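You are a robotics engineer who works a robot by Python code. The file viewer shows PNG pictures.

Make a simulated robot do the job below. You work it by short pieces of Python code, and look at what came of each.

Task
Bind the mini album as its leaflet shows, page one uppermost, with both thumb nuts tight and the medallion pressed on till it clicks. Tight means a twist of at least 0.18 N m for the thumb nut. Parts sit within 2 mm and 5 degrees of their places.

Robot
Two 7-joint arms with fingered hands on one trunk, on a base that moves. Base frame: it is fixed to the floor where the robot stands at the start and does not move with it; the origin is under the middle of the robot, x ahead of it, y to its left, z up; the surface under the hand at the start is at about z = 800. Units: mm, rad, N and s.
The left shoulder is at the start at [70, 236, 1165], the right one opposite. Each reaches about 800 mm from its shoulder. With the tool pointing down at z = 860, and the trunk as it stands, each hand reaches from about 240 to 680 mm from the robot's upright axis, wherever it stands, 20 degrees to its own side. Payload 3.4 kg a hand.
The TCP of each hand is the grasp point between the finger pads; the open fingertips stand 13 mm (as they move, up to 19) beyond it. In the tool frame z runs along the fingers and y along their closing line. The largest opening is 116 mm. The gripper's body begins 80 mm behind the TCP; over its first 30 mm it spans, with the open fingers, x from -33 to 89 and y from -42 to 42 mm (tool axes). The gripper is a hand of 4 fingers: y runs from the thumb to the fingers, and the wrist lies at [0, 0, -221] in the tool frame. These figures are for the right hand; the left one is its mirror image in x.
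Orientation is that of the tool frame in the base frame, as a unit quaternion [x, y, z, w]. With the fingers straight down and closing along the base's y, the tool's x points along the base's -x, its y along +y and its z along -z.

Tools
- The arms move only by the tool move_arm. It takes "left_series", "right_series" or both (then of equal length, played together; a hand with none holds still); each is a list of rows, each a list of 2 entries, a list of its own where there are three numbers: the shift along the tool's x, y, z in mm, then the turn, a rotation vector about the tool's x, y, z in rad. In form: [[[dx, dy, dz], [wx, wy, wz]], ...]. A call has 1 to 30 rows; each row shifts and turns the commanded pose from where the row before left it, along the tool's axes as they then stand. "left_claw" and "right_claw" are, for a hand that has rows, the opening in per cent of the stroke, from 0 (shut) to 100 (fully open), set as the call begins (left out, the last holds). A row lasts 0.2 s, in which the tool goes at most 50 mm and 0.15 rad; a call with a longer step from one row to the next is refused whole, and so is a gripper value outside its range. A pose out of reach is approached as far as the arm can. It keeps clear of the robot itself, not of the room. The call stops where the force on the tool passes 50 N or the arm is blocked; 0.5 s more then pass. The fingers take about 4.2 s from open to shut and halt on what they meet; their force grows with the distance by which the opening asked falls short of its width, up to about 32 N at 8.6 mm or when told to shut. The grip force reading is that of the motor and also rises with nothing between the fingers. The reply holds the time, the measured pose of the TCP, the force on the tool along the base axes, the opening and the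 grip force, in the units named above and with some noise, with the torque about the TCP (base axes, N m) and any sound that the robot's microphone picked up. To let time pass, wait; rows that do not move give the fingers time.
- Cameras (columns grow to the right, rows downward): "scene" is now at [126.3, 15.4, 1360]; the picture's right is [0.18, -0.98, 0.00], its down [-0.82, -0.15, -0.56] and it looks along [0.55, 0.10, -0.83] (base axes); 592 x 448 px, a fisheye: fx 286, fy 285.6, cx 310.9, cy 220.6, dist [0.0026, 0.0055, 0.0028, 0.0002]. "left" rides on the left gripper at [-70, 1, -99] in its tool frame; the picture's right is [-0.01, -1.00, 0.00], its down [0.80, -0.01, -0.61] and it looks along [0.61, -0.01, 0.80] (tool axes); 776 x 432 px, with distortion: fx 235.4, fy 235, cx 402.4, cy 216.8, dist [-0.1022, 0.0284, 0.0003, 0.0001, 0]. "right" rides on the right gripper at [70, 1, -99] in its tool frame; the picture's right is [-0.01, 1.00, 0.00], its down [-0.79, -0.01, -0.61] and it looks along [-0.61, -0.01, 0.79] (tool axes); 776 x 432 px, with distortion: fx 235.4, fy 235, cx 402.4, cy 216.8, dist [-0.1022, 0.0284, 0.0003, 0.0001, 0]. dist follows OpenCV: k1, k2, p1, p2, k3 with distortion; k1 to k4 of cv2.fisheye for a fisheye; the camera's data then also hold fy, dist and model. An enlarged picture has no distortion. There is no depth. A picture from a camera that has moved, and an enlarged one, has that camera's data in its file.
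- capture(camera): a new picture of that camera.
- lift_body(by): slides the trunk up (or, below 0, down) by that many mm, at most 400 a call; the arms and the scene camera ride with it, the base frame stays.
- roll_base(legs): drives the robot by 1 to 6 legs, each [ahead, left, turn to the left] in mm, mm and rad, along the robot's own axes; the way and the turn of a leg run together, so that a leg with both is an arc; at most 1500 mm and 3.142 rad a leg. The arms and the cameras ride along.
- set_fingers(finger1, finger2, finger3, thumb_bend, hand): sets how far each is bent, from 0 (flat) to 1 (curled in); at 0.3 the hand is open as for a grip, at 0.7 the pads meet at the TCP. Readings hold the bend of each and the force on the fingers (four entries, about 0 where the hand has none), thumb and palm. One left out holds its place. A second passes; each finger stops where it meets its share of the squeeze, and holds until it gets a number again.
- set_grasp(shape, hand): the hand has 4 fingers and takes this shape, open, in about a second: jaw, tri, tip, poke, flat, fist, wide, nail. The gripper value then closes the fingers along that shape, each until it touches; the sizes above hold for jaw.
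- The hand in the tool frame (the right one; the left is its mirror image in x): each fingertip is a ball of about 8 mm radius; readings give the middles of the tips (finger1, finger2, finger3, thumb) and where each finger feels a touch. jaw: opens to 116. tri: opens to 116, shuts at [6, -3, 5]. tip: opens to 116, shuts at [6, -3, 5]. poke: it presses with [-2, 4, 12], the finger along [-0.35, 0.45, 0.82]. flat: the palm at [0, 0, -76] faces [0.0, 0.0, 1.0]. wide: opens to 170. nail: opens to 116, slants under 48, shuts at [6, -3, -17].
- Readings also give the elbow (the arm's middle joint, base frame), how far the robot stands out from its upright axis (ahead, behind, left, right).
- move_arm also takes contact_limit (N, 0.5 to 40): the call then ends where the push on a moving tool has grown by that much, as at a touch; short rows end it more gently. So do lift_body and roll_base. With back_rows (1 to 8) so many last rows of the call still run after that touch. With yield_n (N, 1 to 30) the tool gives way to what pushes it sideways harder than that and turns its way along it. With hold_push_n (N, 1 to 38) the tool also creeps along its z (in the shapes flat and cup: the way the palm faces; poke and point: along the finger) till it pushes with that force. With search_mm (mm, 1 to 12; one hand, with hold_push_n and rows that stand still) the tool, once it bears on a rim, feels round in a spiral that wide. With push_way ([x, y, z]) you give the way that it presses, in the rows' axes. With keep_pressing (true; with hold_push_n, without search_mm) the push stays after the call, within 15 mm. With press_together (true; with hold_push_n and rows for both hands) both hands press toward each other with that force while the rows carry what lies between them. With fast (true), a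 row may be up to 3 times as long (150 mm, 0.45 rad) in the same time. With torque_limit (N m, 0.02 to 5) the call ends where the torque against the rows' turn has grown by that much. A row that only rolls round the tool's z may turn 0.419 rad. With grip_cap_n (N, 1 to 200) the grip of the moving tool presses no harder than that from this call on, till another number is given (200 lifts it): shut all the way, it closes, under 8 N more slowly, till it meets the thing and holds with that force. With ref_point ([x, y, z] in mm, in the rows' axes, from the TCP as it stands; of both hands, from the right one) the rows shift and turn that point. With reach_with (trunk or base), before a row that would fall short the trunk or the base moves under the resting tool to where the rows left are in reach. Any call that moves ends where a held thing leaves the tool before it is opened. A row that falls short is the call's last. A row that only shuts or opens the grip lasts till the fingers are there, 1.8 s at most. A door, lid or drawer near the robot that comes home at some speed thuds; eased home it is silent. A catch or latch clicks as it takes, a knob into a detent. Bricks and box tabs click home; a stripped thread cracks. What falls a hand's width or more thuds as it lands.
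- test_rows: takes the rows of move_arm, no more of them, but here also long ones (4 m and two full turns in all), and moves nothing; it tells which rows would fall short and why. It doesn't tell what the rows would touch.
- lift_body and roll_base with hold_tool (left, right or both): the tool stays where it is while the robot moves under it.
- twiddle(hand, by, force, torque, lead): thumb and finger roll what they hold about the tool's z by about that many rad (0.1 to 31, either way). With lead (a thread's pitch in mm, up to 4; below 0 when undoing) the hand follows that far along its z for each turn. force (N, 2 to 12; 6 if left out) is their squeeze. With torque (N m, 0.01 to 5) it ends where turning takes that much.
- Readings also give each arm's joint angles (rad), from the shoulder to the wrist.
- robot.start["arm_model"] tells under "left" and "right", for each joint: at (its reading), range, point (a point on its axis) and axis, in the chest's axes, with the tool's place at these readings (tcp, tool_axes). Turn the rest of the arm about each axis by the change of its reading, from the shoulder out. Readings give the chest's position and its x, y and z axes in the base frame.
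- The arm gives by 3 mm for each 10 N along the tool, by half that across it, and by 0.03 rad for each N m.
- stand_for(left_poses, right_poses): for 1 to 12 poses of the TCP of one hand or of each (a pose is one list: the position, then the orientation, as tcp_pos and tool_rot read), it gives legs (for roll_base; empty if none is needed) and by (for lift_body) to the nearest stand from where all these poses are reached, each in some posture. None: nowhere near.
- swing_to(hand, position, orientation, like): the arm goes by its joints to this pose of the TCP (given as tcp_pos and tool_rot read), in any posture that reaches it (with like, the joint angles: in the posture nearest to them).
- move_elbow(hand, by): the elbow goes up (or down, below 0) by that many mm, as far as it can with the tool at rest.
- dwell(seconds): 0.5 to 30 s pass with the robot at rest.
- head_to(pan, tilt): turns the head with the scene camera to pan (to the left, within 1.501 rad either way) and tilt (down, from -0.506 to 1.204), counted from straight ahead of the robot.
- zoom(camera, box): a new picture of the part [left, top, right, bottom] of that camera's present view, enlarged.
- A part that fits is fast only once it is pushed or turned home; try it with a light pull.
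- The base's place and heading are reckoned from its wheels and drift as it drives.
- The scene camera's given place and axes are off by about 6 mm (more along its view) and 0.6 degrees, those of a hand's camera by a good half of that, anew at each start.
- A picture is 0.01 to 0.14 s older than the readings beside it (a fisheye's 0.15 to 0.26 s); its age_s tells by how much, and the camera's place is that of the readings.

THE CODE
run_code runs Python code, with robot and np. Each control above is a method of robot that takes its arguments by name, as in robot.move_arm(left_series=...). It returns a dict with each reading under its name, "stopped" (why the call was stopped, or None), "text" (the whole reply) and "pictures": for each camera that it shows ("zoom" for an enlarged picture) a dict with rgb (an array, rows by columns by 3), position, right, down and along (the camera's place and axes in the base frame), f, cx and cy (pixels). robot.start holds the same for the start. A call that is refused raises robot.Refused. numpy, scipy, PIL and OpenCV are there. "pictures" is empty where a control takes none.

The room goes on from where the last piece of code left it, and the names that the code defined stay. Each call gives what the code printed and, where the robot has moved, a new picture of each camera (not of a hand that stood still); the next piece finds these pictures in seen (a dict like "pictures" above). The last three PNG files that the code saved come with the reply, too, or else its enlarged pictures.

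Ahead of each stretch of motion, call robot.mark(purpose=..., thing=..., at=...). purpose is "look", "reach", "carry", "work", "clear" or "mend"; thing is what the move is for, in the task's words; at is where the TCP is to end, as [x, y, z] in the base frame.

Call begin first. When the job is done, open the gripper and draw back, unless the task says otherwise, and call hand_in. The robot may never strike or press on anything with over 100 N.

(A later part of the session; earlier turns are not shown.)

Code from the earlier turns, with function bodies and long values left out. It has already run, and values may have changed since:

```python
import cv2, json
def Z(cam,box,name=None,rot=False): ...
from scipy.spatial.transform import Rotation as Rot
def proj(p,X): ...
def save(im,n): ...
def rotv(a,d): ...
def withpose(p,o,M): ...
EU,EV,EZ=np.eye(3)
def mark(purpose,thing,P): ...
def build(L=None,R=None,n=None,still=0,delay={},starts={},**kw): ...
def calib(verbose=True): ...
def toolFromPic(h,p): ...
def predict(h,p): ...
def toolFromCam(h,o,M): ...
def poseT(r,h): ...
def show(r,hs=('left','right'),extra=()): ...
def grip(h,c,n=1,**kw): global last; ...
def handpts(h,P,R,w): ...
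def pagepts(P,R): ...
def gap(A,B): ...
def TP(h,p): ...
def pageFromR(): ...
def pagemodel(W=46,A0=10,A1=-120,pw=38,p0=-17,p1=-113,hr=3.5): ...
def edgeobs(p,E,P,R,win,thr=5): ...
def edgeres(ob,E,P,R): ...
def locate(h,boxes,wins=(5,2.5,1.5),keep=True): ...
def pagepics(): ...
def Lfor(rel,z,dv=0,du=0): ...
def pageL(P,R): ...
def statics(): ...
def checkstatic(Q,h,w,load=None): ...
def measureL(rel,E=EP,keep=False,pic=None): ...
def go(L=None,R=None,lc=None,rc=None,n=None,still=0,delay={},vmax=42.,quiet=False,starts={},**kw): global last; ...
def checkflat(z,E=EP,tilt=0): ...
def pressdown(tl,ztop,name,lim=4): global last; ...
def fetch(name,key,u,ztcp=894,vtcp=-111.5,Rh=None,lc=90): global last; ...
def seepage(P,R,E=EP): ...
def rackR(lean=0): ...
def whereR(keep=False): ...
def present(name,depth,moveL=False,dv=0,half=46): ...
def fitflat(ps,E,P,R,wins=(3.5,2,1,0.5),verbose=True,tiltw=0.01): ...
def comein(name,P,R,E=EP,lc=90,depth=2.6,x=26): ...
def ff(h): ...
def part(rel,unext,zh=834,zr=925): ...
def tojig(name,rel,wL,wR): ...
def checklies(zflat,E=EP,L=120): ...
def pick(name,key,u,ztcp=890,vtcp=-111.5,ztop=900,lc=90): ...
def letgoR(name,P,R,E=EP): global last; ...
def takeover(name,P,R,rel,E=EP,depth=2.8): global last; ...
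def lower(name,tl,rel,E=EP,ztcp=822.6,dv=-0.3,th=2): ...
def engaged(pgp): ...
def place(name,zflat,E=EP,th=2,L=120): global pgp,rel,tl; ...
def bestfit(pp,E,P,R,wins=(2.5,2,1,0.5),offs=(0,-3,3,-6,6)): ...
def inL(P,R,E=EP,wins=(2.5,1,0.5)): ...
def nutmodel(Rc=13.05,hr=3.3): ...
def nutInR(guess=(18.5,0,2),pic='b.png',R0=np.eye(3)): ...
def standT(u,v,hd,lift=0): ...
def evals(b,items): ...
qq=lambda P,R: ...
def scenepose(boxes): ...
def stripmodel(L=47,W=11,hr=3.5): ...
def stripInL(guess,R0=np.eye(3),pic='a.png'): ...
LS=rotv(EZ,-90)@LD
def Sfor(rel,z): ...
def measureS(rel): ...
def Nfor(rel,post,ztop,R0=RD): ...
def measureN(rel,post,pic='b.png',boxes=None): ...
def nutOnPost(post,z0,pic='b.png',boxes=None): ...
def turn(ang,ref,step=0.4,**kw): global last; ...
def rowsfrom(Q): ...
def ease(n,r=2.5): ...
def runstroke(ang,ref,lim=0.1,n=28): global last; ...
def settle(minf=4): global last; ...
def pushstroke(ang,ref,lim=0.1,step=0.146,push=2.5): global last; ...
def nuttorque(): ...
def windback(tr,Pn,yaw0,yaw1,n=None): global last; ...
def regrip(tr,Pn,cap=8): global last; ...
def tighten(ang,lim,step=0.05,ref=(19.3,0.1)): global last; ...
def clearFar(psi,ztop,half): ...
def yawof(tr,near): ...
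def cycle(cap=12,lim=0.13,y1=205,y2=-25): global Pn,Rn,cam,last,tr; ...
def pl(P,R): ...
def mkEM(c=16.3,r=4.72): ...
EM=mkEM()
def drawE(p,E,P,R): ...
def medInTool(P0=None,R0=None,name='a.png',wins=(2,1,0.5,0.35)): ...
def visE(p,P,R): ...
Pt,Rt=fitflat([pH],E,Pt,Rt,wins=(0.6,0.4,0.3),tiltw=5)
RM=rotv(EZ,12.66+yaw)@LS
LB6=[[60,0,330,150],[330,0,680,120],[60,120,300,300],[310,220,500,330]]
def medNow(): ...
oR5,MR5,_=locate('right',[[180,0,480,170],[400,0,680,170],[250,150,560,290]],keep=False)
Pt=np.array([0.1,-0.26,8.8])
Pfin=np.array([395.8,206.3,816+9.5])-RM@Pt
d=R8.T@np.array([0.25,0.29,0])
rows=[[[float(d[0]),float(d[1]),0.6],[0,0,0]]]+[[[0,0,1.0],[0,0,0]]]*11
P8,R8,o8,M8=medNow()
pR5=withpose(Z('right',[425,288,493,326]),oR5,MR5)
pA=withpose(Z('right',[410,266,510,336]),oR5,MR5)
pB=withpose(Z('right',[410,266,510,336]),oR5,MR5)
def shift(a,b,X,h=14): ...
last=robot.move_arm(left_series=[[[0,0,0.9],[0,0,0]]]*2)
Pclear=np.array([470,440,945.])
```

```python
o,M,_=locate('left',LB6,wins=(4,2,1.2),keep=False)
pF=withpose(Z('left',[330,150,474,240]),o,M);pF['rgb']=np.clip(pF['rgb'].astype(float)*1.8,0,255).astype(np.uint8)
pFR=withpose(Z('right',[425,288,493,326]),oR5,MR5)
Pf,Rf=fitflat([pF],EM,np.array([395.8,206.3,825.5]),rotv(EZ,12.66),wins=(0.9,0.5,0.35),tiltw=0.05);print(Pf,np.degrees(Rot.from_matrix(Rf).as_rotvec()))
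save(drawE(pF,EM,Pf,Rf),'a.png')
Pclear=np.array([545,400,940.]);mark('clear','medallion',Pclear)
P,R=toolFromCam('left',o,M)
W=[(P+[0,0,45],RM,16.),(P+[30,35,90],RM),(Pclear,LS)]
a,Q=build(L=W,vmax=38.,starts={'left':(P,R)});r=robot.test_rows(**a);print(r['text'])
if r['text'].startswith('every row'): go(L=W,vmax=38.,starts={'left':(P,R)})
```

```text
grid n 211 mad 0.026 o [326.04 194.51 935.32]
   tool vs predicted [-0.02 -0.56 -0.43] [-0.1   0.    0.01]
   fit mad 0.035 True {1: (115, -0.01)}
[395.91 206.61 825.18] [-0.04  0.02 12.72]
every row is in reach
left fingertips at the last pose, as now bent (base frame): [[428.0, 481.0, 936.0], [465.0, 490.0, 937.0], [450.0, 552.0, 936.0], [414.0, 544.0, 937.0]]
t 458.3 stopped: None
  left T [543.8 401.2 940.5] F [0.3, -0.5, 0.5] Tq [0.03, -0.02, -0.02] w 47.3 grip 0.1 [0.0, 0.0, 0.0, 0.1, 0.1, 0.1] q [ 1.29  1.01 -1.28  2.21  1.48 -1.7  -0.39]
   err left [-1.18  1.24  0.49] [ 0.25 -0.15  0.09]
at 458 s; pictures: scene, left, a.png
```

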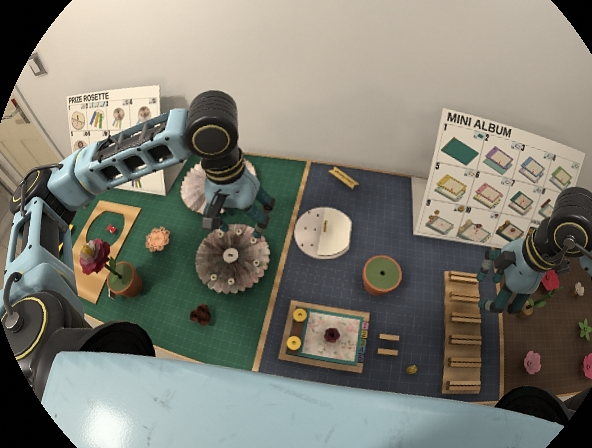

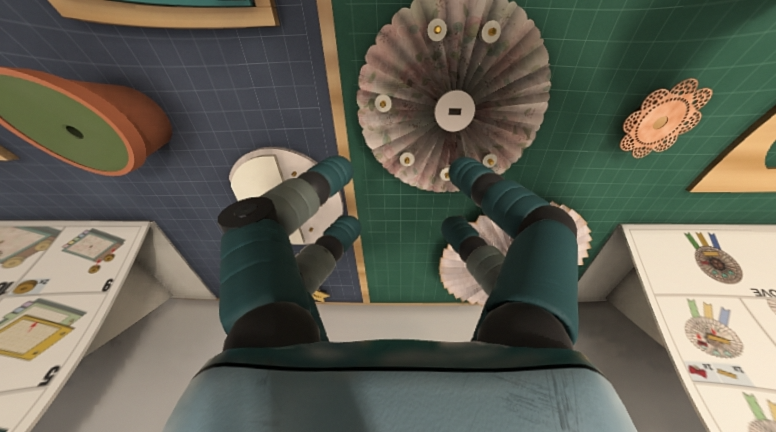

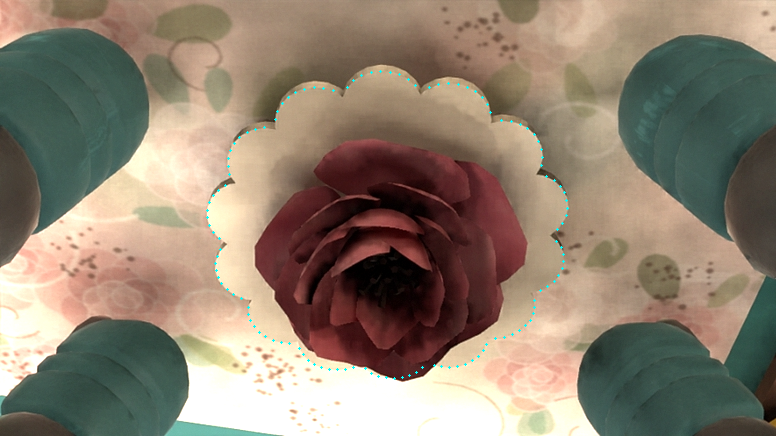

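```python
pS=Z('scene',[276,290,376,380],'a.png')
pC=withpose(Z('right',[410,266,510,336],'b.png',rot=True),oR5,MR5)
for n,X in (('paper R far',[437,157,816]),('paper L near',[355,256,816]),('disc',[395,186,825]),('far nut',[423.5,273,831.4])):
    print(n,shift(pA,pC,X)[0])
save(np.hstack([robot.start['pictures']['scene']['rgb'],robot.capture(camera='scene')['pictures']['scene']['rgb']]),'c.png')
show(last)
```

```text
paper R far (np.int64(0), np.int64(-1), 0.99)
paper L near (np.int64(-10), np.int64(-12), -0.25)
disc (np.int64(2), np.int64(3), 0.91)
far nut (np.int64(1), np.int64(-1), 0.99)
t 458.3 stopped: None
  left T [543.8 401.2 940.5] F [0.3, -0.5, 0.5] Tq [0.03, -0.02, -0.02] w 47.3 grip 0.1 [0.0, 0.0, 0.0, 0.1, 0.1, 0.1] q [ 1.29  1.01 -1.28  2.21  1.48 -1.7  -0.39]
  right T [480.6 -63.1 938.2] F [0.6, 0.4, -0.6] Tq [0.01, -0.01, 0.01] w 36.3 grip 0.0 [0.1, 0.0, 0.0, 0.1, 0.1, 0.0] q [ 1.29  1.52 -1.31  2.46 -1.58  1.58  0.94]
at 458 s; pictures: a.png, b.png, c.png
```

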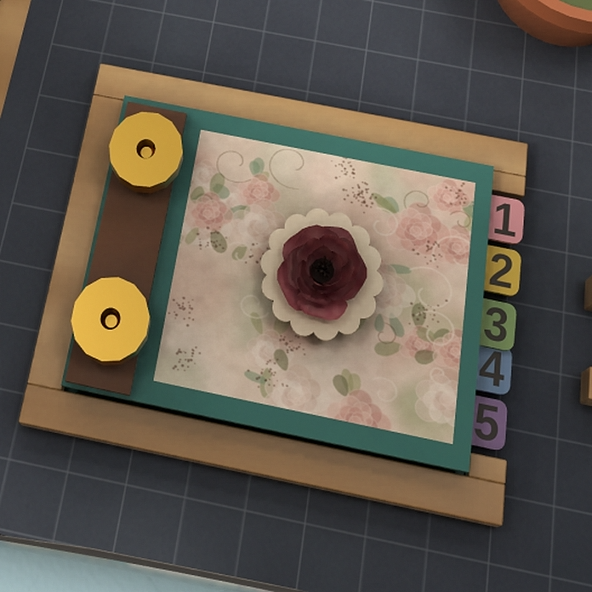

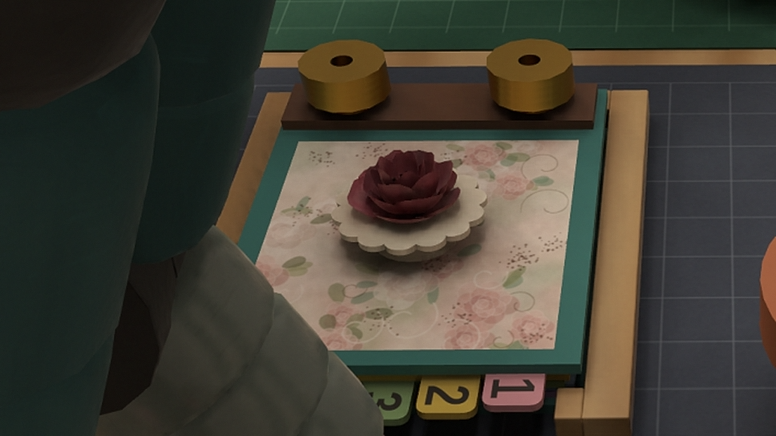

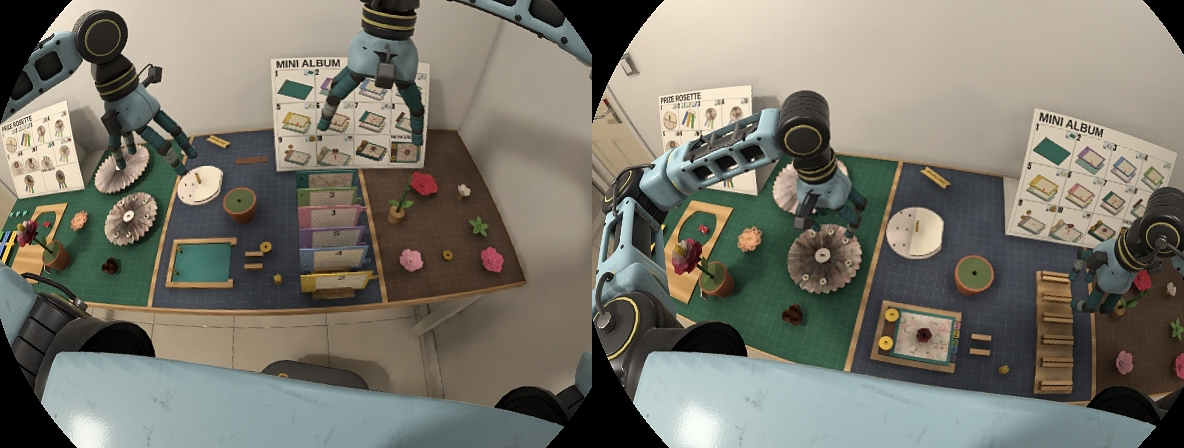

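Request:
hand_in()

```text
Handed in.
```

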